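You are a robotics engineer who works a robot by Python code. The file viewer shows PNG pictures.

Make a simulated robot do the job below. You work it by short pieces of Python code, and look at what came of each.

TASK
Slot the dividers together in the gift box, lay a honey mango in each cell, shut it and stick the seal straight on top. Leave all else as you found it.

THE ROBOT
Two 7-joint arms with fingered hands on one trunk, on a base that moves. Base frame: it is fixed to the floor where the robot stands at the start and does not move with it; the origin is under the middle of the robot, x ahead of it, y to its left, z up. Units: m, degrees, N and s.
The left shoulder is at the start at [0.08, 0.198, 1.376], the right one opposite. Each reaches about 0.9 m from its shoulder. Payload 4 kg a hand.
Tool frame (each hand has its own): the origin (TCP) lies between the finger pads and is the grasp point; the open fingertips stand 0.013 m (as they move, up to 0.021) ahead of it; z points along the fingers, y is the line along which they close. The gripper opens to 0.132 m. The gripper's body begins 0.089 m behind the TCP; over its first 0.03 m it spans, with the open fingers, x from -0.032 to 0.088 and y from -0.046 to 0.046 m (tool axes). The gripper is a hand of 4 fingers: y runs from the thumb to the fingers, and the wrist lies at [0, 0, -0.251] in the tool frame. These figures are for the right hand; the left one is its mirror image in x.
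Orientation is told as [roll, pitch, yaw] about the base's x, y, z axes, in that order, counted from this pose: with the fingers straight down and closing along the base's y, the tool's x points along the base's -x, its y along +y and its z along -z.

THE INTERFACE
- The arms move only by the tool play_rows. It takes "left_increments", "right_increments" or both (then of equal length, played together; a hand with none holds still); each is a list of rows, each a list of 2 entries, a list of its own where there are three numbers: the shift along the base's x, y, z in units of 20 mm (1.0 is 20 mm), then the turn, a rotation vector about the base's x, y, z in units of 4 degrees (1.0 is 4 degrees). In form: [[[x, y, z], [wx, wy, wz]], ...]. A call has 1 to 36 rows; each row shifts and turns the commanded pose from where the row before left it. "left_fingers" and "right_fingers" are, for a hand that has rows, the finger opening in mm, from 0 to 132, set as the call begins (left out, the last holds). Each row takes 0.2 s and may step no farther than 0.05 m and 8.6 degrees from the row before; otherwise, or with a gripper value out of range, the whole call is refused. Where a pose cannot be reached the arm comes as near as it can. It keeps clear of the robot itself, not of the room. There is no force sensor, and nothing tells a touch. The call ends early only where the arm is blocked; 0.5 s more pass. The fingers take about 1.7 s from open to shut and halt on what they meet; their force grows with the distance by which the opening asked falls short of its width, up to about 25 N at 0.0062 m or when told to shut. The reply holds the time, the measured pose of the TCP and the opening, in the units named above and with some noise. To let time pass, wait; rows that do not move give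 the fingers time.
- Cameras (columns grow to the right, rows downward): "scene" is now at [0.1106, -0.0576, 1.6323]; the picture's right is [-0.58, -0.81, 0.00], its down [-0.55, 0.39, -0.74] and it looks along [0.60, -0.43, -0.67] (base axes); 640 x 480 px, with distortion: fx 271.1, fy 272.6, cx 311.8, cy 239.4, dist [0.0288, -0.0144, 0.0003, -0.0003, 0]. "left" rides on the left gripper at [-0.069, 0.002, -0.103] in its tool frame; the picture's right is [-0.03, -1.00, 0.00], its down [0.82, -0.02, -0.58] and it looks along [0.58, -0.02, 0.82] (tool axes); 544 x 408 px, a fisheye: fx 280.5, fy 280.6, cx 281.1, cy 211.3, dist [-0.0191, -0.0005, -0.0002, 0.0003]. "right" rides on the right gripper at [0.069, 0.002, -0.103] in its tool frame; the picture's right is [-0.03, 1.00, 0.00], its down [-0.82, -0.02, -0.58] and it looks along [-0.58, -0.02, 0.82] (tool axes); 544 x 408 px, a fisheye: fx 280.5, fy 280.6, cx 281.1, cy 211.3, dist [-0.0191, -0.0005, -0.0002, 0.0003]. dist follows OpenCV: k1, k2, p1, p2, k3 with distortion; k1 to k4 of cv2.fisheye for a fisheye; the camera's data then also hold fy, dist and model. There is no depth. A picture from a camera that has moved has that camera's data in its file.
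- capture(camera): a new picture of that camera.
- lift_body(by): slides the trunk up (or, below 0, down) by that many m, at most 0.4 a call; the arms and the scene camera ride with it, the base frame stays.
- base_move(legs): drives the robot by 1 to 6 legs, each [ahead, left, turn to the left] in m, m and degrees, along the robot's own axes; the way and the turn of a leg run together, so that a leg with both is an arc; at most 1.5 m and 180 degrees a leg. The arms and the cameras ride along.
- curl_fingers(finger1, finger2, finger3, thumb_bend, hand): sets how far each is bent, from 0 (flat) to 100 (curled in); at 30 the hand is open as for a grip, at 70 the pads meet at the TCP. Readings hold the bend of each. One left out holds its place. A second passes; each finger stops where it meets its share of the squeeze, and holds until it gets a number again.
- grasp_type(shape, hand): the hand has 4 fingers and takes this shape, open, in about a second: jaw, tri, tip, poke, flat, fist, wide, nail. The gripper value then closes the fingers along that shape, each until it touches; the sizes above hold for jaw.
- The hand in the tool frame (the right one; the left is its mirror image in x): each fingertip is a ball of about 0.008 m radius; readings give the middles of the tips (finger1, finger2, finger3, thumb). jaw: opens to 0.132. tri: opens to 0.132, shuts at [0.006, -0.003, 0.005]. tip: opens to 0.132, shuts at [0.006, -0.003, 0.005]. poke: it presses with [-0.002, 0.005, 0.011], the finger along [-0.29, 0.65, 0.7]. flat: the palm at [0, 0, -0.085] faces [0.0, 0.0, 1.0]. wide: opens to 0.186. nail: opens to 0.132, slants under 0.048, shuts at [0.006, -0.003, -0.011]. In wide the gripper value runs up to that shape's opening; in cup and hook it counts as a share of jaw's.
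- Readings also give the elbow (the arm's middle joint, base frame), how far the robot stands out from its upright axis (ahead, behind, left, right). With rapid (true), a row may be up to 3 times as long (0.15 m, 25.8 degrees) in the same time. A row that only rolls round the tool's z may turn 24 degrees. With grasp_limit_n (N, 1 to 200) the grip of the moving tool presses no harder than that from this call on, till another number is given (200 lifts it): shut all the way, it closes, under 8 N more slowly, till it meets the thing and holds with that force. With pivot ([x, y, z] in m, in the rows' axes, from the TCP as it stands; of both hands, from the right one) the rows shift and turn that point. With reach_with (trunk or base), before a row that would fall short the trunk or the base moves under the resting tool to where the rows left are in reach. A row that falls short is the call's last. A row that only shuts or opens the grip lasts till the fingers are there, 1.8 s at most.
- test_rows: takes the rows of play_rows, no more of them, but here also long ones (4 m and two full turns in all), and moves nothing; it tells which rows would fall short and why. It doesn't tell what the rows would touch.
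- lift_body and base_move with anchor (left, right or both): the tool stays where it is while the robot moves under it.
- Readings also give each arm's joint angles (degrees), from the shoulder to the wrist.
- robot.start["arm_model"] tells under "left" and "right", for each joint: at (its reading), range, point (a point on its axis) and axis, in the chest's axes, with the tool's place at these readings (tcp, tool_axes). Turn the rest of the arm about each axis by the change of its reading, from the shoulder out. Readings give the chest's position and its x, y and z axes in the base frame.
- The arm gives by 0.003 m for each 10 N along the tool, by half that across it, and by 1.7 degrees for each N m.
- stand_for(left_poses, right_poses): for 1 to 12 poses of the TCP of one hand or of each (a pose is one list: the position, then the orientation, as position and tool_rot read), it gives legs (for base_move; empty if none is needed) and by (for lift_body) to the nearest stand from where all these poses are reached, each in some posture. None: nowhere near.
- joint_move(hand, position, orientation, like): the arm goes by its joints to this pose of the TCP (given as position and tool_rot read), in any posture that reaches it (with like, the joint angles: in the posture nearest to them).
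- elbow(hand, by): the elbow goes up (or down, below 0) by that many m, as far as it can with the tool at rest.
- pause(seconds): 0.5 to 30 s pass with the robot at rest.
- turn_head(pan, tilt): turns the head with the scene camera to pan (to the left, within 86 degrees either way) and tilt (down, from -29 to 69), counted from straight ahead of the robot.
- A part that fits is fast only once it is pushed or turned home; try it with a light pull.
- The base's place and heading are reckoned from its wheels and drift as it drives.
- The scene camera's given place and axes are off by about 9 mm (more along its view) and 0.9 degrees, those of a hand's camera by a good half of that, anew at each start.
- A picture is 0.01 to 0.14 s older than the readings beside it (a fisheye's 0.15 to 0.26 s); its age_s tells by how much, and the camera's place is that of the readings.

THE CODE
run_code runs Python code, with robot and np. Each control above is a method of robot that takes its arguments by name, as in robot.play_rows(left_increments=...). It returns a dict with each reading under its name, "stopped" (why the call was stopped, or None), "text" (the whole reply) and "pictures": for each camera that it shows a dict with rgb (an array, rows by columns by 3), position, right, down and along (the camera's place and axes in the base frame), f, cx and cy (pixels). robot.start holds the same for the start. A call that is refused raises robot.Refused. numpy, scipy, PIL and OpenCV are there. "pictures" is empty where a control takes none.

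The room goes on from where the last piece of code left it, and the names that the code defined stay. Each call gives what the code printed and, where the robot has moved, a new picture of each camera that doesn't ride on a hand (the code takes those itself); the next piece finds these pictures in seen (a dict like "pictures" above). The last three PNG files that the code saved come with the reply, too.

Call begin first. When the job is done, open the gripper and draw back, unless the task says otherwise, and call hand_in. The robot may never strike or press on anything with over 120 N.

Request:
begin()

```text
The code runs in /workdir/runs/start0.
t: 0.0
left_position: [0.5263, -0.0573, 1.027]
left_tool_rot: [0.0, -0.1, 0.0]
left_gripper_width: 0.1318
left_shape: jaw
left_bend: [30.0, 30.0, 30.0, 30.0]
left_fingertips: [[-0.0179, 0.0735, 0.0045], [0.0189, 0.0734, 0.0045], [0.0185, -0.0735, 0.0048], [-0.0179, -0.0738, 0.0051]]
left_joint angles: [-29.6, 20.7, 41.0, 55.9, 108.0, 161.6, -132.4]
left_elbow: [0.2751, 0.0852, 1.1715]
right_position: [0.3129, -0.4277, 0.9918]
right_tool_rot: [0.0, 0.0, 0.0]
right_gripper_width: 0.132
right_shape: jaw
right_bend: [30.0, 30.0, 30.0, 30.0]
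right_fingertips: [[0.0182, 0.075, 0.0055], [-0.0174, 0.0741, 0.0058], [-0.0179, -0.074, 0.0056], [0.0183, -0.0745, 0.005]]
right_joint angles: [44.9, -38.5, 80.4, 73.9, 113.2, 155.9, -21.7]
right_elbow: [0.1058, -0.2232, 1.1431]
trunk travel left (down, up): [-0.785, 0.055]
robot x, y, heading: [0.0015, 0.0019, 0.0]
stands out: [0.622, 0.275, 0.289, 0.511]
chest position: [0.0028, -0.0011, 1.3758]
chest axes: [[1.0, 0.0, -0.0019], [0.0, 1.0, 0.0012], [0.0019, -0.0012, 1.0]]
head pan, tilt: [-35.7, 42.2]
at 0 s; pictures: scene
```

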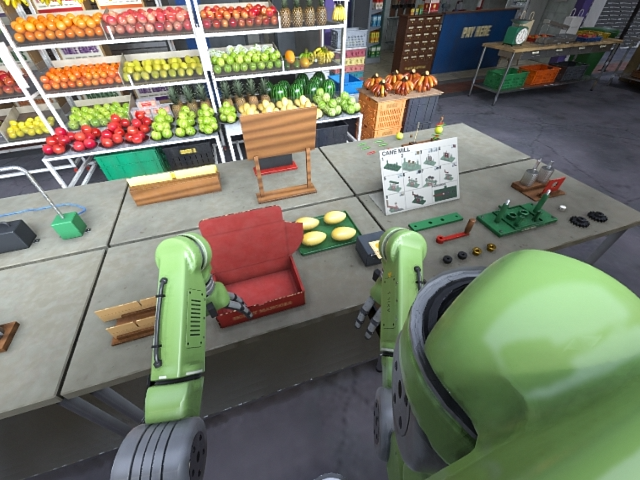

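```python
from PIL import Image
import cv2, json
print(robot.start.keys())
for k,v in robot.start.items():
    if k not in('pictures','text'): print(k,v)
p=robot.start['pictures']['scene']
print({k:v for k,v in p.items() if k!='rgb'})
Image.fromarray(p['rgb']).resize((1920,1440),Image.LANCZOS).crop((200,450,1400,1150)).save('s.png')
for c in ['left','right']:
    r=robot.capture(camera=c)
    q=r['pictures'][c]
    print({k:v for k,v in q.items() if k!='rgb'})
    Image.fromarray(q['rgb']).resize((1088,816),Image.LANCZOS).save(c+'.png')
```

```text
dict_keys(['stopped', 'text', 't', 'left_position', 'left_tool_rot', 'left_gripper_width', 'left_shape', 'left_bend', 'left_fingertips', 'left_joint angles', 'left_elbow', 'right_position', 'right_tool_rot', 'right_gripper_width', 'right_shape', 'right_bend', 'right_fingertips', 'right_joint angles', 'right_elbow', 'trunk travel left (down, up)', 'robot x, y, heading', 'stands out', 'chest position', 'chest axes', 'head pan, tilt', 'pictures', 'arm_model'])
stopped None
t 0.0
left_position [0.5263, -0.0573, 1.027]
left_tool_rot [0.0, -0.1, 0.0]
left_gripper_width 0.1318
left_shape jaw
left_bend [30.0, 30.0, 30.0, 30.0]
left_fingertips [[-0.0179, 0.0735, 0.0045], [0.0189, 0.0734, 0.0045], [0.0185, -0.0735, 0.0048], [-0.0179, -0.0738, 0.0051]]
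left_joint angles [-29.6, 20.7, 41.0, 55.9, 108.0, 161.6, -132.4]
left_elbow [0.2751, 0.0852, 1.1715]
right_position [0.3129, -0.4277, 0.9918]
right_tool_rot [0.0, 0.0, 0.0]
right_gripper_width 0.132
right_shape jaw
right_bend [30.0, 30.0, 30.0, 30.0]
right_fingertips [[0.0182, 0.075, 0.0055], [-0.0174, 0.0741, 0.0058], [-0.0179, -0.074, 0.0056], [0.0183, -0.0745, 0.005]]
right_joint angles [44.9, -38.5, 80.4, 73.9, 113.2, 155.9, -21.7]
right_elbow [0.1058, -0.2232, 1.1431]
trunk travel left (down, up) [-0.785, 0.055]
robot x, y, heading [0.0015, 0.0019, 0.0]
stands out [0.622, 0.275, 0.289, 0.511]
chest position [0.0028, -0.0011, 1.3758]
chest axes [[1.0, 0.0, -0.0019], [0.0, 1.0, 0.0012], [0.0019, -0.0012, 1.0]]
head pan, tilt [-35.7, 42.2]
arm_model {'left': {'at': [-29.64, 20.7, 41.01, 55.89, 108.02, 161.55, -132.35], 'range': [[-107.0, 107.0], [-66.0, 124.0], [-26.0, 95.0], [2.0, 147.0], [-164.0, 164.0], [-164.0, 164.0], [-172.0, 172.0]], 'point': [[0.0773, 0.1993, 0.1001], [0.0774, 0.1992, 0.0], [0.1293, 0.1696, -0.1569], [0.2728, 0.088, -0.2044], [0.3625, 0.037, -0.1909], [0.5221, -0.0538, -0.0943], [0.5224, -0.054, -0.1643]], 'axis': [[-0.0019, 0.0012, 1.0], [-0.4945, -0.8692, 0.0001], [-0.4945, -0.8692, 0.0001], [-0.4945, -0.8692, 0.0001], [-0.7694, 0.4376, -0.4653], [-0.5854, 0.6413, 0.4961], [-0.0038, 0.0029, 1.0]], 'slides': [False, False, False, False, False, False, False], 'tcp': [0.5231, -0.0546, -0.3457], 'tool_axes': [[-1.0, -0.0002, -0.0038], [-0.0002, 1.0, -0.0029], [0.0038, -0.0029, -1.0]]}, 'right': {'at': [44.85, -38.5, 80.44, 73.89, 113.16, 155.95, -21.7], 'range': [[-107.0, 107.0], [-66.0, 124.0], [-26.0, 95.0], [2.0, 147.0], [-164.0, 164.0], [-164.0, 164.0], [-172.0, 172.0]], 'point': [[0.0773, -0.1958, 0.1006], [0.0774, -0.1959, 0.0005], [0.0036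, -0.1223, -0.1311], [0.1023, -0.2205, -0.2317], [0.1757, -0.2936, -0.2213], [0.308, -0.4252, -0.1305], [0.3082, -0.4252, -0.2005]], 'axis': [[0.0019, -0.0012, -1.0], [-0.7053, -0.7089, -0.0005], [-0.7053, -0.7089, -0.0005], [-0.7053, -0.7089, -0.0005], [0.6372, -0.6343, 0.4377], [0.8062, -0.3214, -0.4967], [0.0038, -0.0012, -1.0]], 'slides': [False, False, False, False, False, False, False], 'tcp': [0.3089, -0.4255, -0.3819], 'tool_axes': [[-1.0, 0.0007, -0.0038], [0.0007, 1.0, -0.0012], [0.0038, -0.0012, -1.0]]}}
{'position': array([ 0.1106, -0.0576,  1.6323]), 'right': array([-5.835e-01, -8.121e-01,  1.000e-04]), 'down': array([-0.5467,  0.3927, -0.7395]), 'along': array([ 0.6005, -0.4316, -0.6731]), 'f': 271.1, 'cx': 311.8, 'cy': 239.4, 'fy': 272.6, 'dist': array([ 0.0288, -0.0144,  0.0003, -0.0003,  0.    ]), 'model': 'radial', 'age_s': 0.109}
{'position': array([ 0.5959, -0.0544,  1.1312]), 'right': array([ 0.0255, -0.9997,  0.    ]), 'down': array([-0.8168, -0.0208,  0.5765]), 'along': array([-0.5763, -0.0148, -0.8171]), 'f': 280.5, 'cx': 281.1, 'cy': 211.3, 'fy': 280.6, 'dist': array([-0.0191, -0.0005, -0.0002,  0.0003]), 'model': 'fisheye', 'age_s': 0.177}
{'position': array([ 0.2435, -0.4259,  1.0948]), 'right': array([0.0245, 0.9997, 0.0019]), 'down': array([ 0.8159, -0.0211,  0.5778]), 'along': array([ 0.5777, -0.0126, -0.8162]), 'f': 280.5, 'cx': 281.1, 'cy': 211.3, 'fy': 280.6, 'dist': array([-0.0191, -0.0005, -0.0002,  0.0003]), 'model': 'fisheye', 'age_s': 0.223}
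at 0 s; pictures: s.png, left.png, right.png
```

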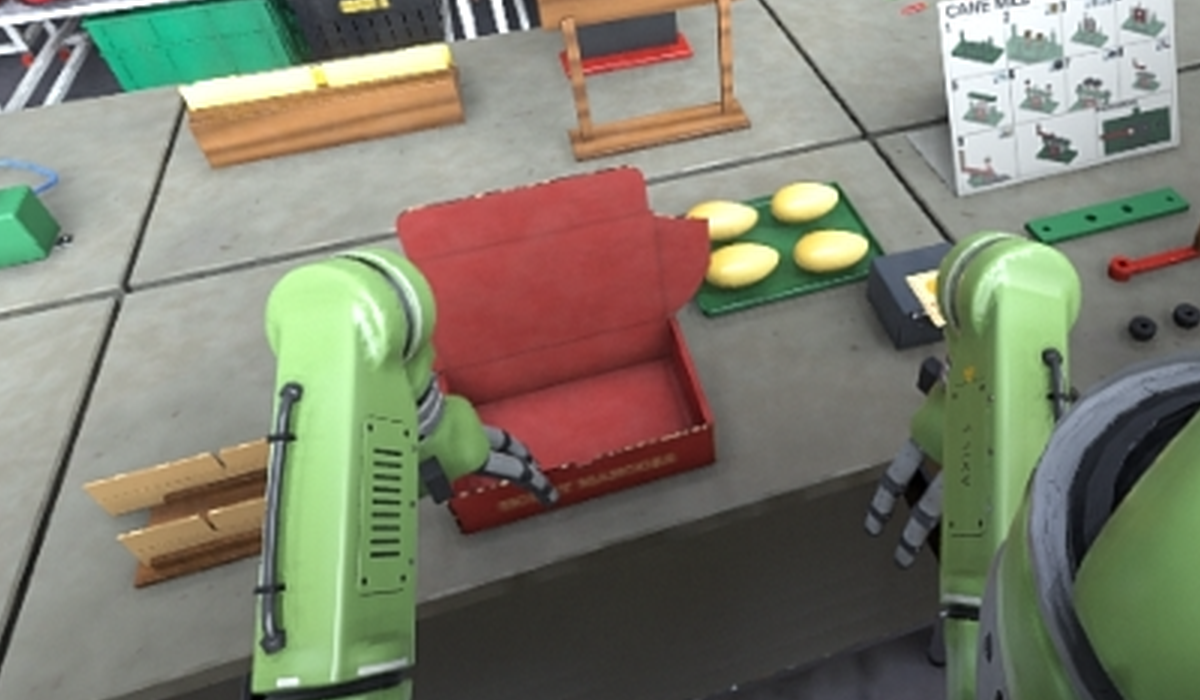

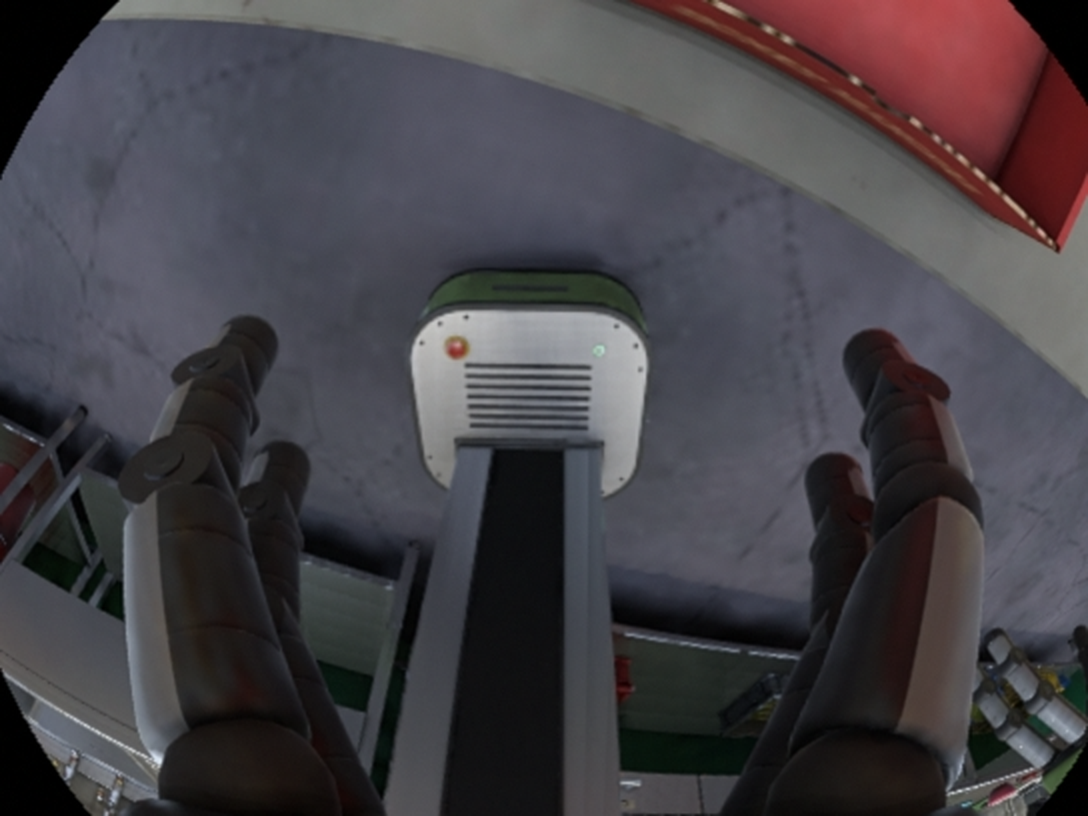

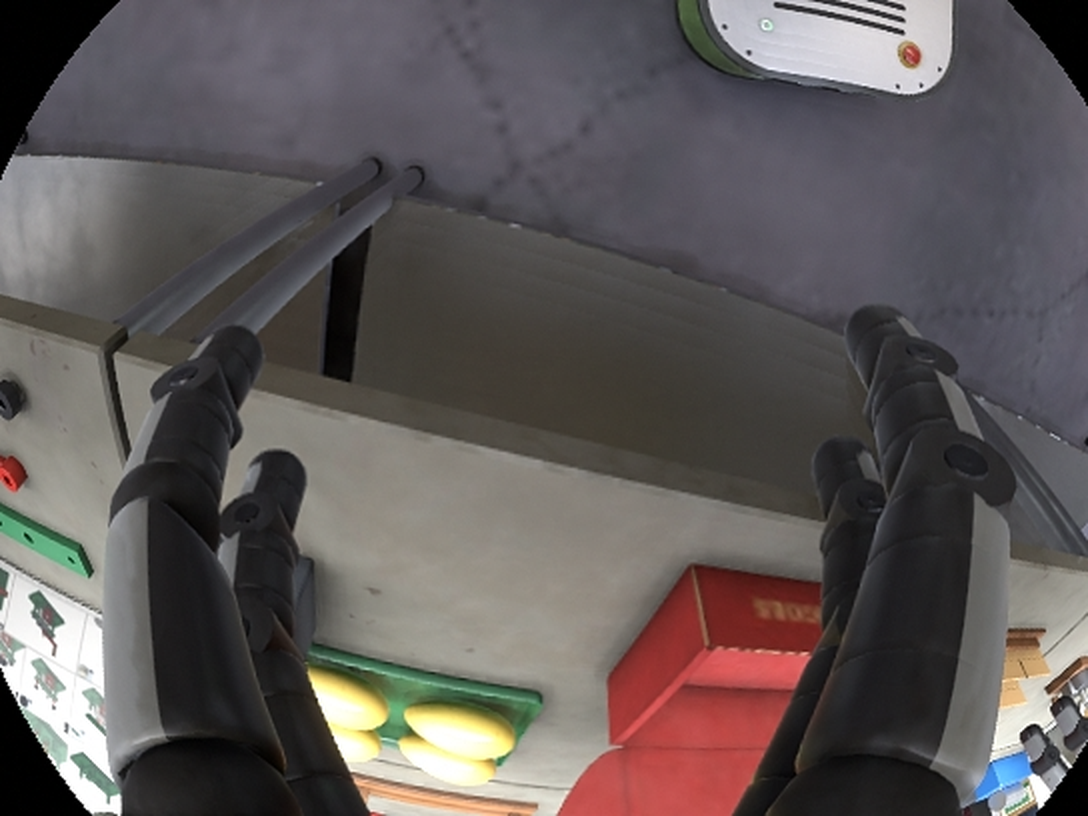

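```python
from scipy.spatial.transform import Rotation as Rot
import time
np.set_printoptions(precision=4,suppress=True,linewidth=160)
def K(p): return np.array([[p['f'],0,p['cx']],[0,p['fy'],p['cy']],[0,0,1.]])
def Rc(p):
    M=np.stack([p['right'],p['down'],p['along']],1)
    u,s,vt=np.linalg.svd(M); return u@vt
def ray(p,u,v):
    pt=np.array([[[u,v]]],float)
    if p['model']=='fisheye':
        x=(u-p['cx'])/p['f'];y=(v-p['cy'])/p['fy'];td=np.hypot(x,y);k=p['dist'];t=td
        for i in range(20):
            t=td/(1+k[0]*t**2+k[1]*t**4+k[2]*t**6+k[3]*t**8)
        d=np.array([np.sin(t)*x/max(td,1e-9),np.sin(t)*y/max(td,1e-9),np.cos(t)])
    else:
        n=cv2.undistortPointsIter(pt,K(p),np.array(p['dist']),None,None,(3,50,1e-9))[0,0]
        d=np.array([n[0],n[1],1.]);d/=np.linalg.norm(d)
    return np.array(p['position']),Rc(p)@d
def proj(p,P):
    P=np.atleast_2d(P).astype(float)
    c=(P-p['position'])@Rc(p)
    k=p['dist']
    if p['model']=='fisheye':
        r=np.hypot(c[:,0],c[:,1]);t=np.arctan2(r,c[:,2]);td=t*(1+k[0]*t**2+k[1]*t**4+k[2]*t**6+k[3]*t**8)
        x=c[:,0]/np.maximum(r,1e-9)*td;y=c[:,1]/np.maximum(r,1e-9)*td
    else:
        x0=c[:,0]/c[:,2];y0=c[:,1]/c[:,2];r2=x0**2+y0**2;g=1+k[0]*r2+k[1]*r2**2+k[4]*r2**3
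        x=x0*g+2*k[2]*x0*y0+k[3]*(r2+2*x0**2);y=y0*g+k[2]*(r2+2*y0**2)+2*k[3]*x0*y0
    return np.stack([x*p['f']+p['cx'],y*p['fy']+p['cy']],1)
def onz(p,u,v,z):
    o,d=ray(p,u,v);return o+d*(z-o[2])/d[2]
def tri(obs):
    A=np.zeros((3,3));b=np.zeros(3);rs=[ray(*o) for o in obs]
    for o,d in rs:
        M=np.eye(3)-np.outer(d,d);A+=M;b+=M@o
    X=np.linalg.solve(A,b)
    return X,np.array([np.linalg.norm(np.cross(X-o,d)) for o,d in rs])
def cap(c): return robot.capture(camera=c)['pictures'][c]
def save(p,name,box=None,s=2,grid=False,marks=None):
    im=p['rgb']
    if box is None: box=(0,0,im.shape[1],im.shape[0])
    x0,y0,x1,y1=box
    I=np.array(Image.fromarray(im).crop(box).resize((int((x1-x0)*s),int((y1-y0)*s)),Image.BICUBIC))
    if grid:
        for x in range((x0//grid+1)*grid,x1,grid):
            X=int((x-x0+.5)*s);cv2.line(I,(X,0),(X,8),(0,255,255),1);cv2.putText(I,str(x),(X-12,20),0,.4,(0,255,255),1)
        for y in range((y0//grid+1)*grid,y1,grid):
            Y=int((y-y0+.5)*s);cv2.line(I,(0,Y),(8,Y),(0,255,255),1);cv2.putText(I,str(y),(10,Y+4),0,.4,(0,255,255),1)
    if marks is not None:
        for u,v in proj(p,marks):
            cv2.drawMarker(I,(int(round((u-x0+.5)*s-.5)),int(round((v-y0+.5)*s-.5))),(0,255,0),cv2.MARKER_CROSS,9,1)
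    Image.fromarray(I).save(name)
S0=robot.start['pictures']['scene'];L0=cap('left');R0=cap('right')
def sp(x,y): return ((x+200+.5)/3-.5,(y+450+.5)/3-.5)
print('FR top',tri([(S0,*sp(712,425)),(L0,1058/2,250/2),(R0,708/2,647/2)]))
print('FR bot',tri([(S0,*sp(714,461)),(R0,694/2,565/2)]))
print('BR top',tri([(S0,*sp(673,317)),(R0,612/2,745/2)]))
```

```text
FR top (array([ 0.5623, -0.3428,  0.9055]), array([0.0116, 0.0069, 0.0054]))
FR bot (array([ 0.5545, -0.3446,  0.8476]), array([0.0096, 0.0096]))
BR top (array([ 0.7237, -0.3987,  0.9109]), array([0.0065, 0.0065]))
at 0 s; pictures: none, as the robot has not moved
```

```python
zt=0.84
for n,(u,v) in dict(edge1=sp(420,603),edge2=sp(885,463),edge0=(60,398),boxFL=sp(463,533),boxFR=sp(714,461),rackFL=sp(135,585),trayFL=sp(705,315),trayFR=sp(885,255),trayBR=sp(838,185),sealblock=sp(897,347)).items():
    print(n,onz(S0,u,v,zt))
r=robot.turn_head(pan=-10,tilt=50)
print(r['text'])
S1=r['pictures'].get('scene') or cap('scene')
save(S1,'s.png')
```

```text
edge1 [ 0.6029 -0.0244  0.84  ]
edge2 [ 0.4516 -0.5125  0.84  ]
edge0 [0.7037 0.3298 0.84  ]
boxFL [ 0.6504 -0.0875  0.84  ]
boxFR [ 0.568  -0.3547  0.84  ]
rackFL [0.7893 0.1999 0.84  ]
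trayFL [ 0.7675 -0.477   0.84  ]
trayFR [ 0.7148 -0.7616  0.84  ]
trayBR [ 0.8855 -0.8186  0.84  ]
sealblock [ 0.5726 -0.6486  0.84  ]
t: 1.3
left_position: [0.5259, -0.0574, 1.0271]
left_tool_rot: [0.0, 0.0, 0.0]
left_gripper_width: 0.1318
left_shape: jaw
left_bend: [30.0, 30.0, 30.0, 30.0]
left_fingertips: [[-0.0179, 0.0735, 0.0045], [0.0189, 0.0734, 0.0045], [0.0185, -0.0735, 0.0048], [-0.0179, -0.0738, 0.0051]]
left_joint angles: [-29.7, 20.6, 41.3, 55.7, 107.9, 161.7, -132.5]
left_elbow: [0.2751, 0.0852, 1.1715]
right_position: [0.3129, -0.4276, 0.992]
right_tool_rot: [0.0, 0.1, 0.0]
right_gripper_width: 0.132
right_shape: jaw
right_bend: [30.0, 30.0, 30.0, 30.0]
right_fingertips: [[0.0182, 0.075, 0.0055], [-0.0174, 0.0741, 0.0058], [-0.0179, -0.074, 0.0056], [0.0183, -0.0745, 0.005]]
right_joint angles: [44.8, -38.5, 80.6, 73.7, 113.0, 156.1, -21.8]
right_elbow: [0.106, -0.2241, 1.147]
trunk travel left (down, up): [-0.785, 0.055]
robot x, y, heading: [0.0015, 0.0019, 0.0]
stands out: [0.621, 0.275, 0.289, 0.511]
chest position: [0.0028, -0.0012, 1.3758]
chest axes: [[1.0, 0.0, -0.0019], [0.0, 1.0, 0.0012], [0.0019, -0.0012, 1.0]]
head pan, tilt: [-10.1, 49.9]
at 1 s; pictures: scene, s.png
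```

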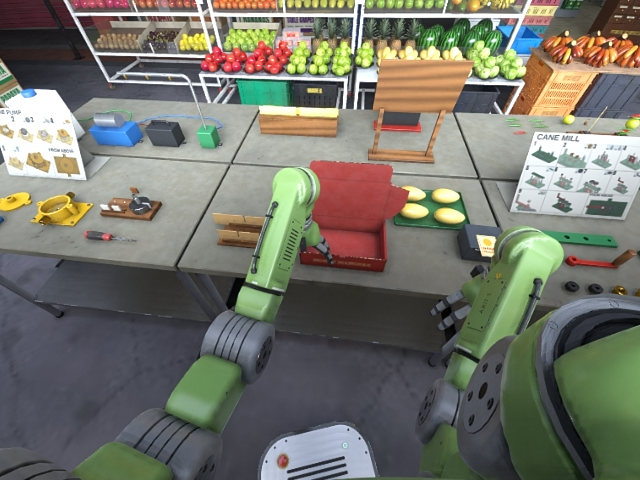

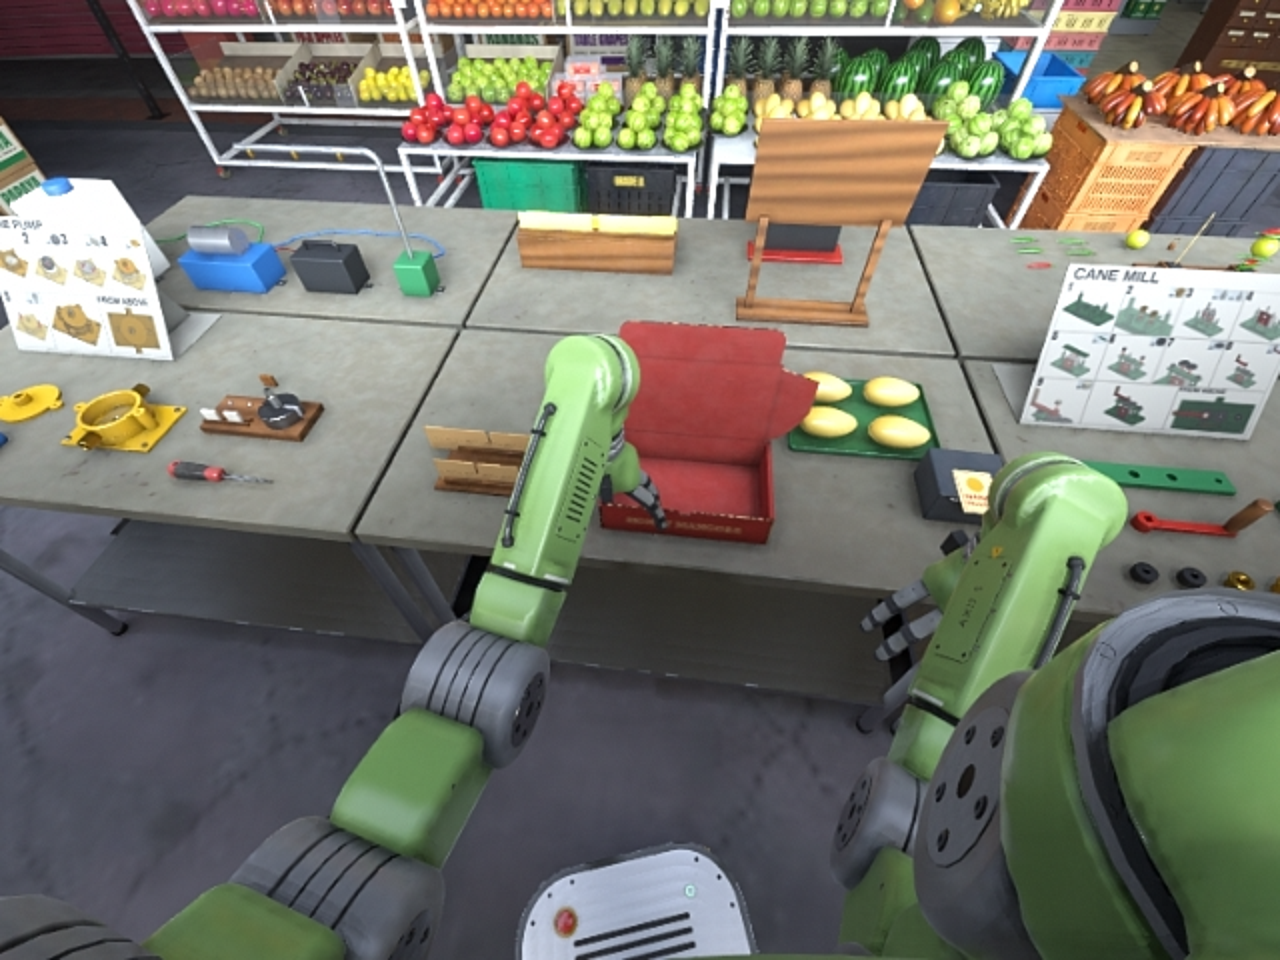

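```python
RD=np.diag([-1.,1,-1])
def rpy2R(r): return Rot.from_euler('xyz',r,degrees=True).as_matrix()@RD
def R2rpy(R): return Rot.from_matrix(R@RD.T).as_euler('xyz',degrees=True)
ST={}
def upd(r):
    ST.update({k:v for k,v in r.items() if k not in('pictures',)})
    if r.get('stopped'): print('STOPPED:',r['stopped'])
    return r
upd(r)
def pose(h): return np.array(ST[h+'_position']),rpy2R(ST[h+'_tool_rot'])
def mkrows(p0,R0,p1,R1,step=0.03,astep=7,n=None):
    dp=np.array(p1)-p0;rv=Rot.from_matrix(R1@R0.T).as_rotvec(degrees=True)
    if n is None: n=max(1,int(np.ceil(np.linalg.norm(dp)/step)),int(np.ceil(np.linalg.norm(rv)/astep)))
    return [[list(map(float,dp/n/0.02)),list(map(float,rv/n/4))] for i in range(n)]
def play(h,rows,fingers=None,**kw):
    for i in range(0,len(rows),36):
        a={h+'_increments':rows[i:i+36]}
        if fingers is not None: a[h+'_fingers']=fingers
        r=upd(robot.play_rows(**a,**kw))
        if r.get('stopped'): break
    return r
Z=[[0,0,0],[0,0,0]]
def status(h=None):
    for hh in ([h] if h else ['left','right']):
        print(hh,ST[hh+'_position'],ST[hh+'_tool_rot'],'w',ST[hh+'_gripper_width'],'q',ST[hh+'_joint angles'],'elb',ST[hh+'_elbow'])
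r=robot.test_rows(left_increments=mkrows(*pose('left'),[0.40,0.30,1.12],rpy2R([0,0,0])))
print(r['text'])
r=robot.test_rows(right_increments=mkrows(*pose('right'),[0.35,-0.40,1.12],rpy2R([0,0,0])))
print(r['text'])
```

```text
left hand would fall short: row 7, 8, 9, 10, 11, 12, 13, 14 (row 7: joint 3, 6 at its end (1 is at the shoulder); short by 0.015 m and 0.0 degrees; no clear posture reaches the last pose from here; it does with the base -0.141 m ahead and 0.141 to the left; it does with the tool turned by [21.0, -21.0, 0.0] degrees about the base axes; with reach_with the robot looks for a place from which the rows are in reach)
left fingertips at the last pose, as now bent (base frame): [[0.418, 0.375, 1.116], [0.382, 0.375, 1.116], [0.382, 0.227, 1.116], [0.418, 0.227, 1.116]]
right hand would fall short: row 1, 2, 3, 4, 5 (row 1: the arm would meet the robot's body; short by 0.017 m and 0.0 degrees; no clear posture reaches the last pose from here; it does with the base 0.0 m ahead and 0.2 to the left; it does with the tool turned by [0.0, -30.0, 0.0] degrees about the base axes; with reach_with the robot looks for a place from which the rows are in reach)
right fingertips at the last pose, as now bent (base frame): [[0.331, -0.325, 1.115], [0.367, -0.325, 1.115], [0.367, -0.473, 1.115], [0.331, -0.473, 1.115]]
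at 1 s; pictures: scene
```

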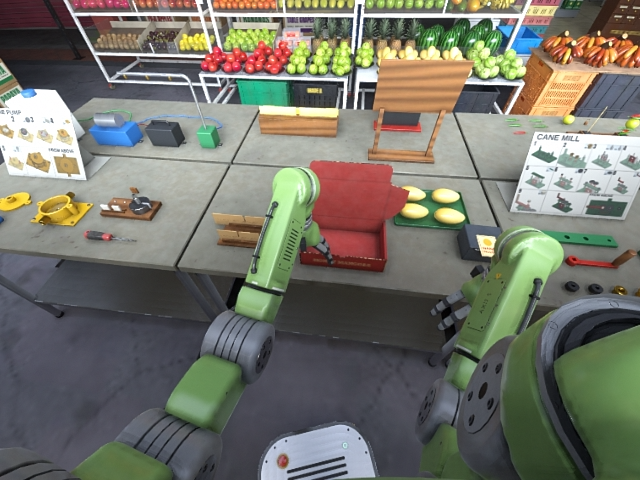

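```python
from scipy.optimize import least_squares
AM=robot.start['arm_model']
def fk_chest(h,q):
    m=AM[h];R=np.eye(3);t=np.zeros(3);pts=[]
    for i in range(7):
        a=np.array(m['axis'][i]);a=a/np.linalg.norm(a);p=np.array(m['point'][i])
        pts.append(R@p+t)
        th=np.radians(q[i]-m['at'][i]);Kx=np.array([[0,-a[2],a[1]],[a[2],0,-a[0]],[-a[1],a[0],0]])
        Ri=np.eye(3)+np.sin(th)*Kx+(1-np.cos(th))*Kx@Kx
        t=R@(p-Ri@p)+t;R=R@Ri
    return R@np.array(m['tcp'])+t,R@np.array(m['tool_axes']).T,np.array(pts)
def chest(): return np.array(ST['chest position']),np.array(ST['chest axes']).T
def fk(h,q,ch=None):
    c,C=ch or chest();p,R,pts=fk_chest(h,q);return C@p+c,C@R,pts@C.T+c
for h in['left','right']:
    p,R,pts=fk(h,ST[h+'_joint angles']);print(p,R2rpy(R),ST[h+'_position']);print(pts)
def ik(h,p,R,ch=None,q0=None,n=12,seed=0):
    rng=np.random.default_rng(seed);lo,hi=np.array(AM[h]['range']).T;out=[]
    mid=(lo+hi)/2
    def f(q):
        pp,RR,_=fk(h,q,ch)
        marg=np.maximum(0,np.abs(q-mid)-((hi-lo)/2-15))/15
        return np.r_[(pp-p)*100,Rot.from_matrix(RR@R.T).as_rotvec()*20,marg*0.02]
    for i in range(n):
        s=np.clip(q0,lo+.1,hi-.1) if (i==0 and q0 is not None) else rng.uniform(lo,hi)
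        r=least_squares(f,s,bounds=(lo,hi),max_nfev=60)
        e=np.linalg.norm(r.fun[:6])
        if e<0.1: out.append((r.x,np.min(np.minimum(r.x-lo,hi-r.x))))
    return out
t0=time.time()
for s in ik('left',np.array([0.6,0.1,0.95]),rpy2R([0,0,0])): print(s[0].round(0),s[1].round(0))
print(time.time()-t0)
```

```text
[ 0.5247 -0.0558  1.0295] [-0.0925 -0.0657 -0.0681] [0.5259, -0.0574, 1.0271]
[[ 0.0803  0.198   1.476 ]
 [ 0.0802  0.198   1.3759]
 [ 0.1315  0.1687  1.2188]
 [ 0.275   0.0869  1.1714]
 [ 0.3647  0.0358  1.1847]
 [ 0.5244 -0.0553  1.2809]
 [ 0.5245 -0.0554  1.2109]]
[ 0.3111 -0.4261  0.993 ] [ 0.0395 -0.0342 -0.0348] [0.3129, -0.4276, 0.992]
[[ 0.0803 -0.1971  1.476 ]
 [ 0.0802 -0.1971  1.3759]
 [ 0.0061 -0.1234  1.2445]
 [ 0.1049 -0.2216  1.144 ]
 [ 0.1784 -0.2947  1.1541]
 [ 0.311  -0.4263  1.2444]
 [ 0.311  -0.4261  1.1744]]
[ -11.   19.   48.   33.  137.  124. -123.] 27.0
1.3522419929504395
at 1 s; pictures: none, as the robot has not moved
```

```python
# planar sampling
m=AM['left']
q=np.array(m['at']);
res=[]
import itertools
g2=np.arange(-62,121,4.);g3=np.arange(-22,92,4.);g4=np.arange(6,144,4.)
def planar(q2,q3,q4):
    qq=[0,q2,q3,q4,0,0,0];p,R,pts=fk_chest('left',qq)
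    w=p-R[:,2]*0.251
    return w,R[:,2]
w0,d0=planar(0,0,0);print(w0,d0,fk_chest('left',[0]*7)[2])
P2=fk_chest('left',[0]*7)[2][:,[0,2]]
def rot2(a,v): 
    c,s=np.cos(a),np.sin(a);return np.stack([c*v[0]-s*v[1],s*v[0]+c*v[1]],-1)
A2,A3,A4=[np.radians(a.ravel()) for a in np.meshgrid(g2,g3,g4)]
W=rot2(A2,P2[2]-P2[1])+rot2(A2+A3,P2[3]-P2[2])+rot2(A2+A3+A4,w0[[0,2]]-P2[3])
fa=np.degrees(np.arctan2(d0[2],d0[0])+A2+A3+A4)
print(planar(20,40,56)[0],rot2(np.radians(20),P2[2]-P2[1])+rot2(np.radians(60),P2[3]-P2[2])+rot2(np.radians(116),w0[[0,2]]-P2[3]))
for pitch in [0,25,45]:
    print('tilt',pitch)
    td=np.radians(-90+pitch);T=W+0.251*np.array([np.cos(td),np.sin(td)])
    ok=np.abs(fa-(-90+pitch))<116
    for z in np.arange(1.25,0.82,-0.05):
        s=ok&(np.abs(T[:,1]+1.43-z)<0.01)&(T[:,0]>0)
        print('  z %.2f'%z, (T[s,0].min().round(2),T[s,0].max().round(2)) if s.any() else None)
```

```text
[ 0.0785  0.1984 -0.6413] [ 0.0019 -0.0012 -1.    ] [[ 0.0773  0.1993  0.1001]
 [ 0.0774  0.1992  0.    ]
 [ 0.0778  0.1989 -0.1679]
 [ 0.1141  0.1987 -0.3358]
 [ 0.0783  0.1987 -0.4335]
 [ 0.0786  0.1984 -0.6409]
 [ 0.0787  0.1983 -0.7109]]
[ 0.589   0.199  -0.1082] [ 0.5116 -0.1082]
tilt 0
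  z 1.25 (np.float64(0.56), np.float64(0.64))
  z 1.20 (np.float64(0.49), np.float64(0.65))
  z 1.15 (np.float64(0.47), np.float64(0.65))
  z 1.10 (np.float64(0.41), np.float64(0.64))
  z 1.05 (np.float64(0.23), np.float64(0.64))
  z 1.00 (np.float64(0.09), np.float64(0.62))
  z 0.95 (np.float64(0.06), np.float64(0.61))
  z 0.90 (np.float64(0.01), np.float64(0.59))
  z 0.85 (np.float64(0.01), np.float64(0.56))
tilt 25
  z 1.25 (np.float64(0.48), np.float64(0.75))
  z 1.20 (np.float64(0.3), np.float64(0.75))
  z 1.15 (np.float64(0.21), np.float64(0.75))
  z 1.10 (np.float64(0.21), np.float64(0.75))
  z 1.05 (np.float64(0.2), np.float64(0.74))
  z 1.00 (np.float64(0.18), np.float64(0.72))
  z 0.95 (np.float64(0.14), np.float64(0.7))
  z 0.90 (np.float64(0.07), np.float64(0.68))
  z 0.85 (np.float64(0.01), np.float64(0.65))
tilt 45
  z 1.25 (np.float64(0.27), np.float64(0.82))
  z 1.20 (np.float64(0.28), np.float64(0.82))
  z 1.15 (np.float64(0.29), np.float64(0.82))
  z 1.10 (np.float64(0.28), np.float64(0.81))
  z 1.05 (np.float64(0.26), np.float64(0.79))
  z 1.00 (np.float64(0.21), np.float64(0.77))
  z 0.95 (np.float64(0.14), np.float64(0.75))
  z 0.90 (np.float64(0.08), np.float64(0.72))
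  z 0.85 (np.float64(0.01), np.float64(0.69))
at 1 s; pictures: none, as the robot has not moved
```

```python
upd(robot.lift_body(by=0.05));status()
def test(h,p,R,**k):
    r=robot.test_rows(**{h+'_increments':mkrows(*pose(h),p,R,**k)})
    t=r['text'];ok='fall short' not in t.split('\n')[0] or 'no row' in t
    return ok,t.split('\n')[0]
print(test('left',[0.48,0.42,1.05],rpy2R([0,0,45])))
print(test('right',[0.40,-0.50,1.05],rpy2R([0,0,0])))
```

```text
left [0.527, -0.0575, 1.0772] [0.0, 0.0, 0.0] w 0.1318 q [-29.6, 20.7, 41.7, 55.2, 107.8, 161.7, -132.5] elb [0.278, 0.085, 1.2205]
right [0.3125, -0.4272, 1.0408] [0.0, 0.1, 0.0] w 0.132 q [44.9, -38.8, 81.3, 73.2, 113.2, 155.9, -21.7] elb [0.1044, -0.224, 1.1926]
(True, 'every row is in reach')
(True, 'every row is in reach')
at 3 s; pictures: scene
```

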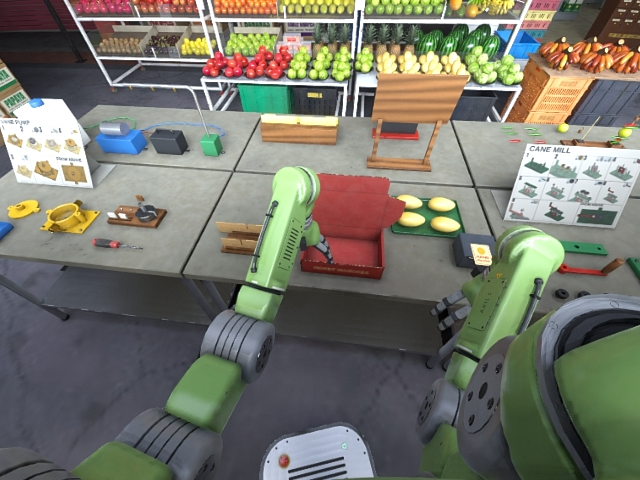

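```python
def move(h,p,R=None,step=0.03,astep=7,fingers=None,check=True,**kw):
    p0,R0=pose(h)
    if R is None: R=R0
    rows=mkrows(p0,R0,p,R,step,astep)
    if check and len(rows)<=36:
        t=robot.test_rows(**{h+'_increments':rows})['text'].split('\n')[0]
        if 'every row is in reach' not in t: raise RuntimeError(t)
    return play(h,rows,fingers,**kw)
move('left',[0.40,0.50,1.06],rpy2R([0,0,45]),step=0.04)
move('right',[0.36,-0.52,1.06],rpy2R([0,0,0]))
r=upd(robot.base_move(legs=[[0,0,-17],[0.18,0,0]]))
r=upd(robot.turn_head(pan=0,tilt=55))
print(r['text'])
S2=cap('scene');save(S2,'s.png',(120,120,560,340),3,20)
```

```text
t: 12.4
left_position: [0.7038, 0.3064, 1.062]
left_tool_rot: [-0.1, 0.0, 27.8]
left_gripper_width: 0.1318
left_shape: jaw
left_bend: [30.0, 30.0, 30.0, 30.0]
left_fingertips: [[-0.0179, 0.0735, 0.0045], [0.0189, 0.0734, 0.0045], [0.0185, -0.0735, 0.0048], [-0.0179, -0.0738, 0.0051]]
left_joint angles: [44.0, -9.4, 78.1, 42.0, 123.7, 143.4, -145.3]
left_elbow: [0.4334, 0.1751, 1.2387]
right_position: [0.361, -0.6591, 1.0647]
right_tool_rot: [0.1, 0.0, -17.4]
right_gripper_width: 0.132
right_shape: jaw
right_bend: [30.0, 30.0, 30.0, 30.0]
right_fingertips: [[0.0182, 0.075, 0.0055], [-0.0174, 0.0741, 0.0058], [-0.0179, -0.074, 0.0056], [0.0183, -0.0745, 0.005]]
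right_joint angles: [49.5, -11.9, 75.5, 49.9, 118.2, 150.0, -21.2]
right_elbow: [0.2433, -0.3858, 1.2281]
trunk travel left (down, up): [-0.842, -0.002]
robot x, y, heading: [0.1698, -0.0527, -17.2]
stands out: [0.477, 0.275, 0.581, 0.604]
chest position: [0.1749, -0.0555, 1.4326]
chest axes: [[0.9547, -0.2976, -0.0014], [0.2976, 0.9547, 0.0], [0.0013, -0.0005, 1.0]]
head pan, tilt: [-0.1, 55.0]
at 12 s; pictures: scene, s.png
```

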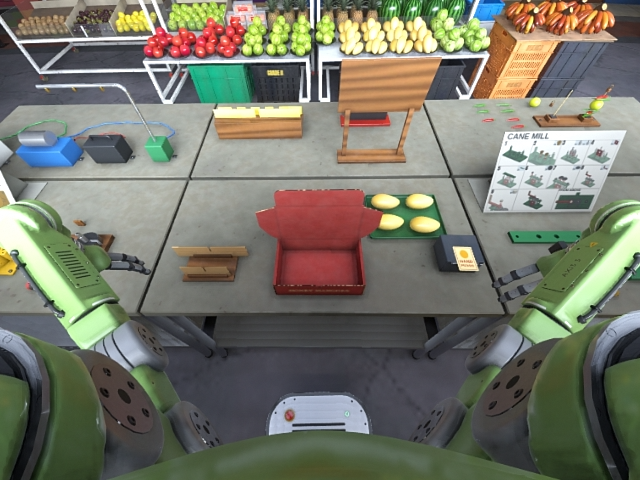

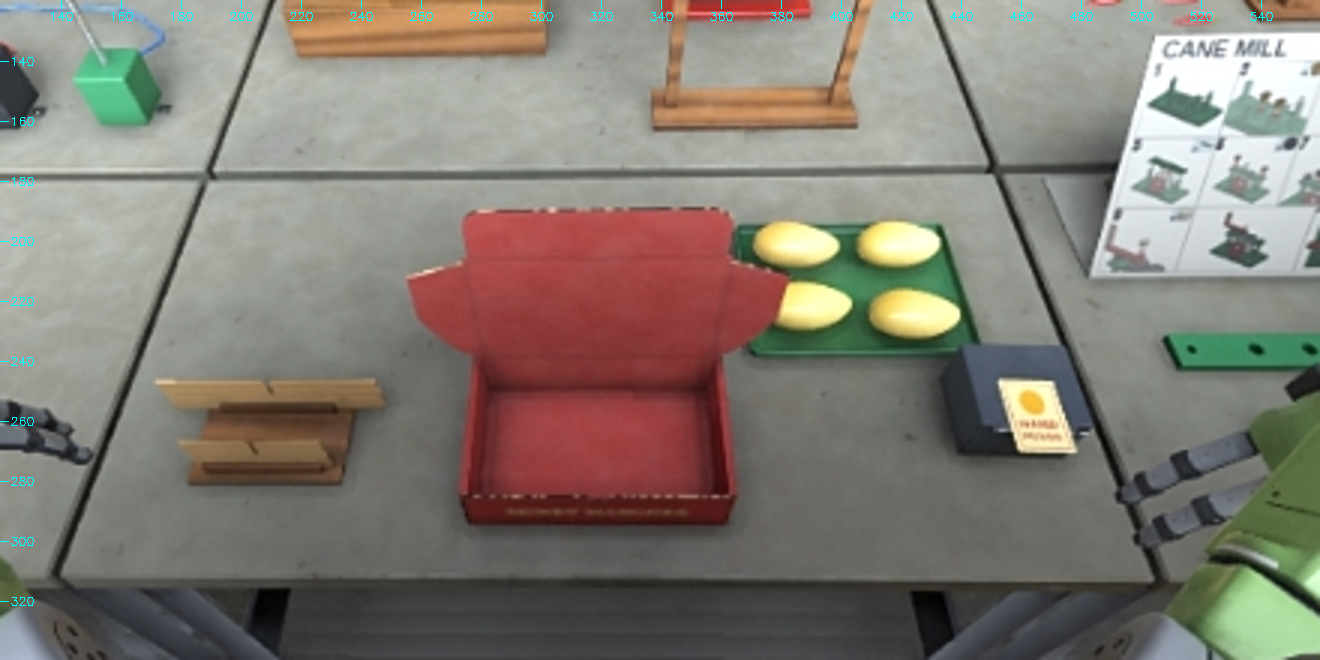

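```python
TH=-17.0
RW=Rot.from_euler('z',TH,degrees=True).as_matrix()  # W->base
def toW(p):
    q=dict(p)
    for k in['position','right','down','along']: q[k]=RW.T@np.array(p[k])
    return q
def cap(c): return toW(robot.capture(camera=c)['pictures'][c])
def pose(h): return RW.T@np.array(ST[h+'_position']),RW.T@rpy2R(ST[h+'_tool_rot'])
def chest(): return RW.T@np.array(ST['chest position']),RW.T@np.array(ST['chest axes']).T
def rowsB(rows): return [[list(map(float,RW@np.array(a))),list(map(float,RW@np.array(b)))] for a,b in rows]
def play(h,rows,fingers=None,**kw):
    rows=rowsB(rows)
    if 'pivot' in kw: kw['pivot']=list(map(float,RW@np.array(kw['pivot'])))
    for i in range(0,len(rows),36):
        a={h+'_increments':rows[i:i+36]}
        if fingers is not None: a[h+'_fingers']=fingers
        r=upd(robot.play_rows(**a,**kw))
        if r.get('stopped'): break
    return r
def testrows(h,rows):
    return robot.test_rows(**{h+'_increments':rowsB(rows)})['text'].split('\n')[0]
def test(h,p,R,**k): return testrows(h,mkrows(*pose(h),p,R,**k))
def move(h,p,R=None,step=0.03,astep=7,fingers=None,check=True,**kw):
    p0,R0=pose(h)
    if R is None: R=R0
    rows=mkrows(p0,R0,p,R,step,astep)
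    if check and len(rows)<=36:
        t=testrows(h,rows)
        if 'every row is in reach' not in t: raise RuntimeError(t)
    return play(h,rows,fingers,**kw)
def jmove(h,p,R,like=None):
    a=dict(hand=h,position=list(map(float,RW@np.array(p))),orientation=list(map(float,R2rpy(RW@R))))
    if like is not None: a['like']=list(map(float,like))
    return upd(robot.joint_move(**a))
def status(h=None):
    for hh in ([h] if h else ['left','right']):
        p,R=pose(hh)
        print(hh,p,R2rpy(R).round(1),'w',ST[hh+'_gripper_width'],'q',ST[hh+'_joint angles'],'t',ST['t'])
S0,S1,S2,L0,R0=[toW(p) for p in (S0,S1,S2,L0,R0)]
def px(box,s): return lambda x,y:((x+.5)/s-.5+box[0],(y+.5)/s-.5+box[1])
f=px((120,120),3)
for n,(x,y,z) in dict(edgeL=(62,577,.84),edgeR=(1152,582,.84),boxFL=(468,523,.84),boxFR=(728,523,.84),topFL=(460,495,.905),topFR=(737,495,.905),topBL=(472,356,.905),topBR=(722,356,.905),rackFL=(188,485,.84),rackFR=(341,485,.84),longL=(156,380,.91),longR=(378,380,.91),shortL=(178,441,.91),shortR=(323,441,.91),m1=(796,244,.87),m2=(898,244,.87),m3=(808,305,.87),m4=(915,314,.87),seal=(1038,415,.9)).items():
    print(n,onz(S2,*f(x,y),z))
status();print(chest())
```

```text
edgeL [0.6035 0.5311 0.84  ]
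edgeR [ 0.591  -0.6001  0.84  ]
boxFL [0.6589 0.114  0.84  ]
boxFR [ 0.6571 -0.1694  0.84  ]
topFL [0.661  0.1153 0.905 ]
topFR [ 0.6592 -0.169   0.905 ]
topBL [0.8346 0.1147 0.905 ]
topBR [ 0.8327 -0.1727  0.905 ]
rackFL [0.7071 0.4294 0.84  ]
rackFR [0.7054 0.2593 0.84  ]
longL [0.8009 0.4624 0.91  ]
longR [0.7991 0.2166 0.91  ]
shortL [0.7236 0.4171 0.91  ]
shortR [0.7222 0.2645 0.91  ]
m1 [ 1.0374 -0.2981  0.87  ]
m2 [ 1.0361 -0.4326  0.87  ]
m3 [ 0.9344 -0.2967  0.87  ]
m4 [ 0.9192 -0.4266  0.87  ]
seal [ 0.7555 -0.5101  0.9   ]
left [0.5835 0.4988 1.062 ] [-0.1  0.  44.8] w 0.1318 q [44.0, -9.4, 78.1, 42.0, 123.7, 143.4, -145.3] t 12.4
right [ 0.5379 -0.5248  1.0647] [ 0.1  0.  -0.4] w 0.132 q [49.5, -11.9, 75.5, 49.9, 118.2, 150.0, -21.2] t 12.4
(array([ 0.1835, -0.0019,  1.4326]), array([[ 1.    ,  0.0055,  0.0014],
       [-0.0055,  1.    , -0.0001],
       [-0.0014,  0.    ,  1.    ]]))
at 12 s; pictures: none, as the robot has not moved
```

```python
move('left',[0.64,0.35,1.03],rpy2R([0,0,179]),astep=8)
move('right',[0.66,-0.50,1.03],rpy2R([0,0,0]))
status()
L1=cap('left');R1=cap('right')
save(L1,'l.png',None,2,20);save(R1,'r.png',None,2,20)
```

```text
left [0.638  0.3521 1.0304] [ -0.3  -0.3 178.9] w 0.1318 q [22.8, -13.6, 63.6, 64.3, 116.1, 152.1, 2.7] t 18.6
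right [ 0.6579 -0.4981  1.0286] [-0.2  0.1 -0. ] w 0.132 q [36.8, 10.2, 51.0, 47.4, 126.7, 138.9, -0.5] t 18.6
at 19 s; pictures: scene, l.png, r.png
```

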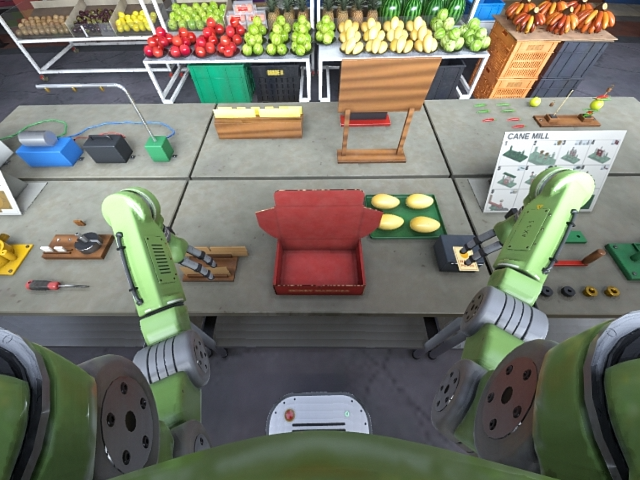

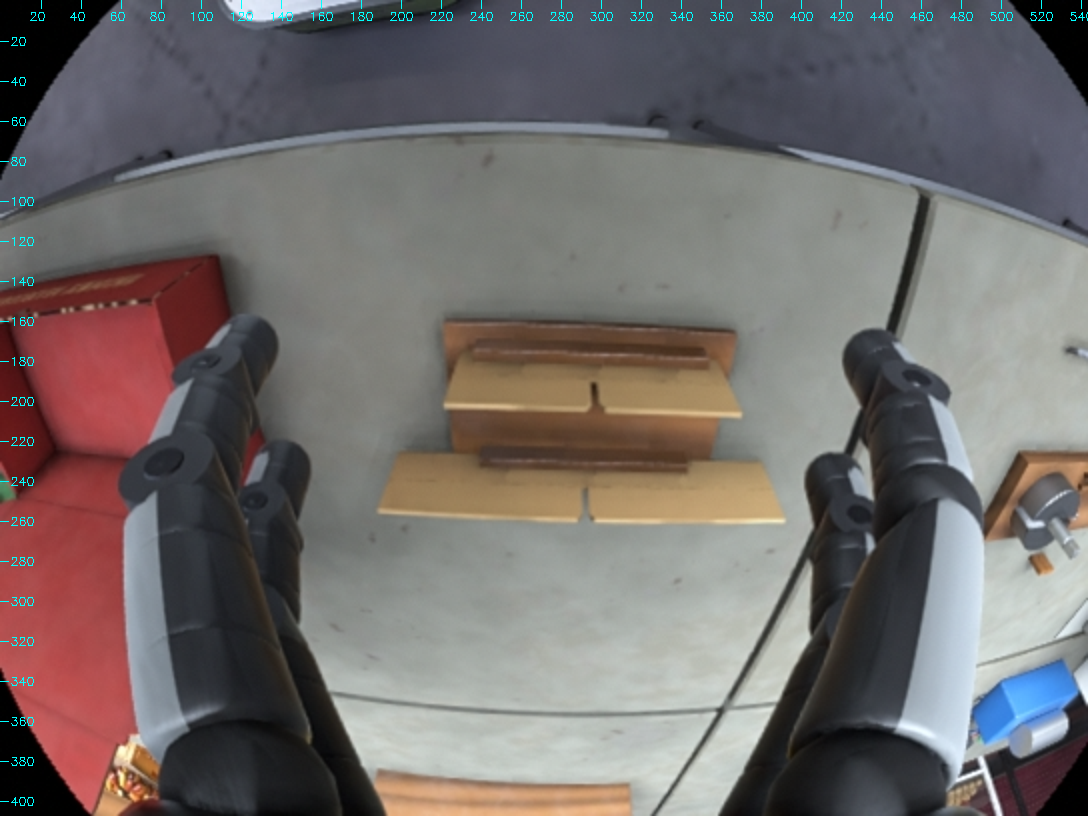

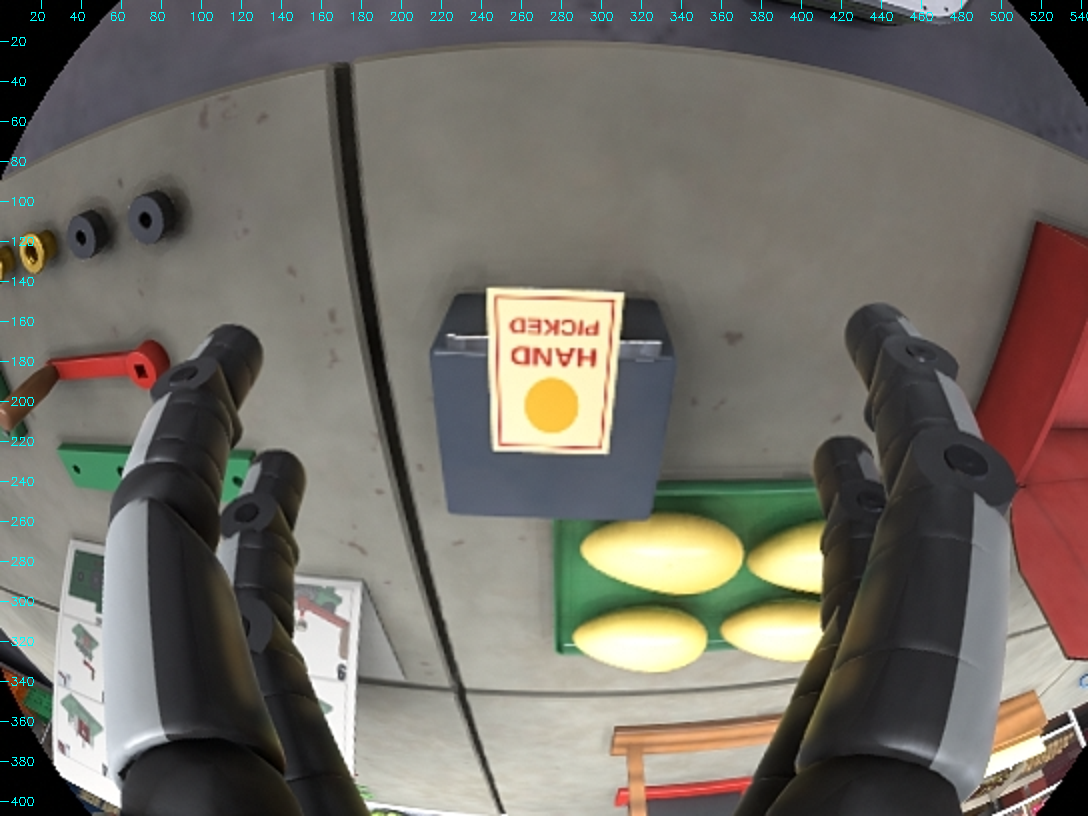

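```python
def shot(h):
    robot.pause(seconds=0.5)
    r=upd(robot.capture(camera=h));p=toW(r['pictures'][h]);p['tcp']=pose(h);return p
LV=[]
LV.append(shot('left'))
for p,rpy in [([0.66,0.35,0.97],[0,-25,0]),([0.70,0.44,1.0],[-15,0,-30]),([0.70,0.25,1.0],[15,0,25]),([0.76,0.34,1.02],[0,10,0])]:
    R=Rot.from_euler('xyz',rpy,degrees=True).as_matrix()@rpy2R([0,0,180])
    try:
        move('left',p,R);LV.append(shot('left'))
    except RuntimeError as e: print(e)
status('left')
def mosaic(ps,name,cols=2,s=1.4,rot=False):
    ims=[cv2.resize(p['rgb'][::-1,::-1] if rot else p['rgb'],None,fx=s,fy=s,interpolation=cv2.INTER_CUBIC) for p in ps]
    while len(ims)%cols: ims.append(np.zeros_like(ims[0]))
    Image.fromarray(np.vstack([np.hstack(ims[i:i+cols]) for i in range(0,len(ims),cols)])).save(name)
mosaic(LV[1:],'m.png')
```

```text
left [0.7629 0.3414 1.0182] [   0.2  -10.2 -179.8] w 0.1318 q [15.5, 31.1, 32.6, 38.1, 119.5, 145.2, 16.4] t 28.6
at 29 s; pictures: scene, m.png
```

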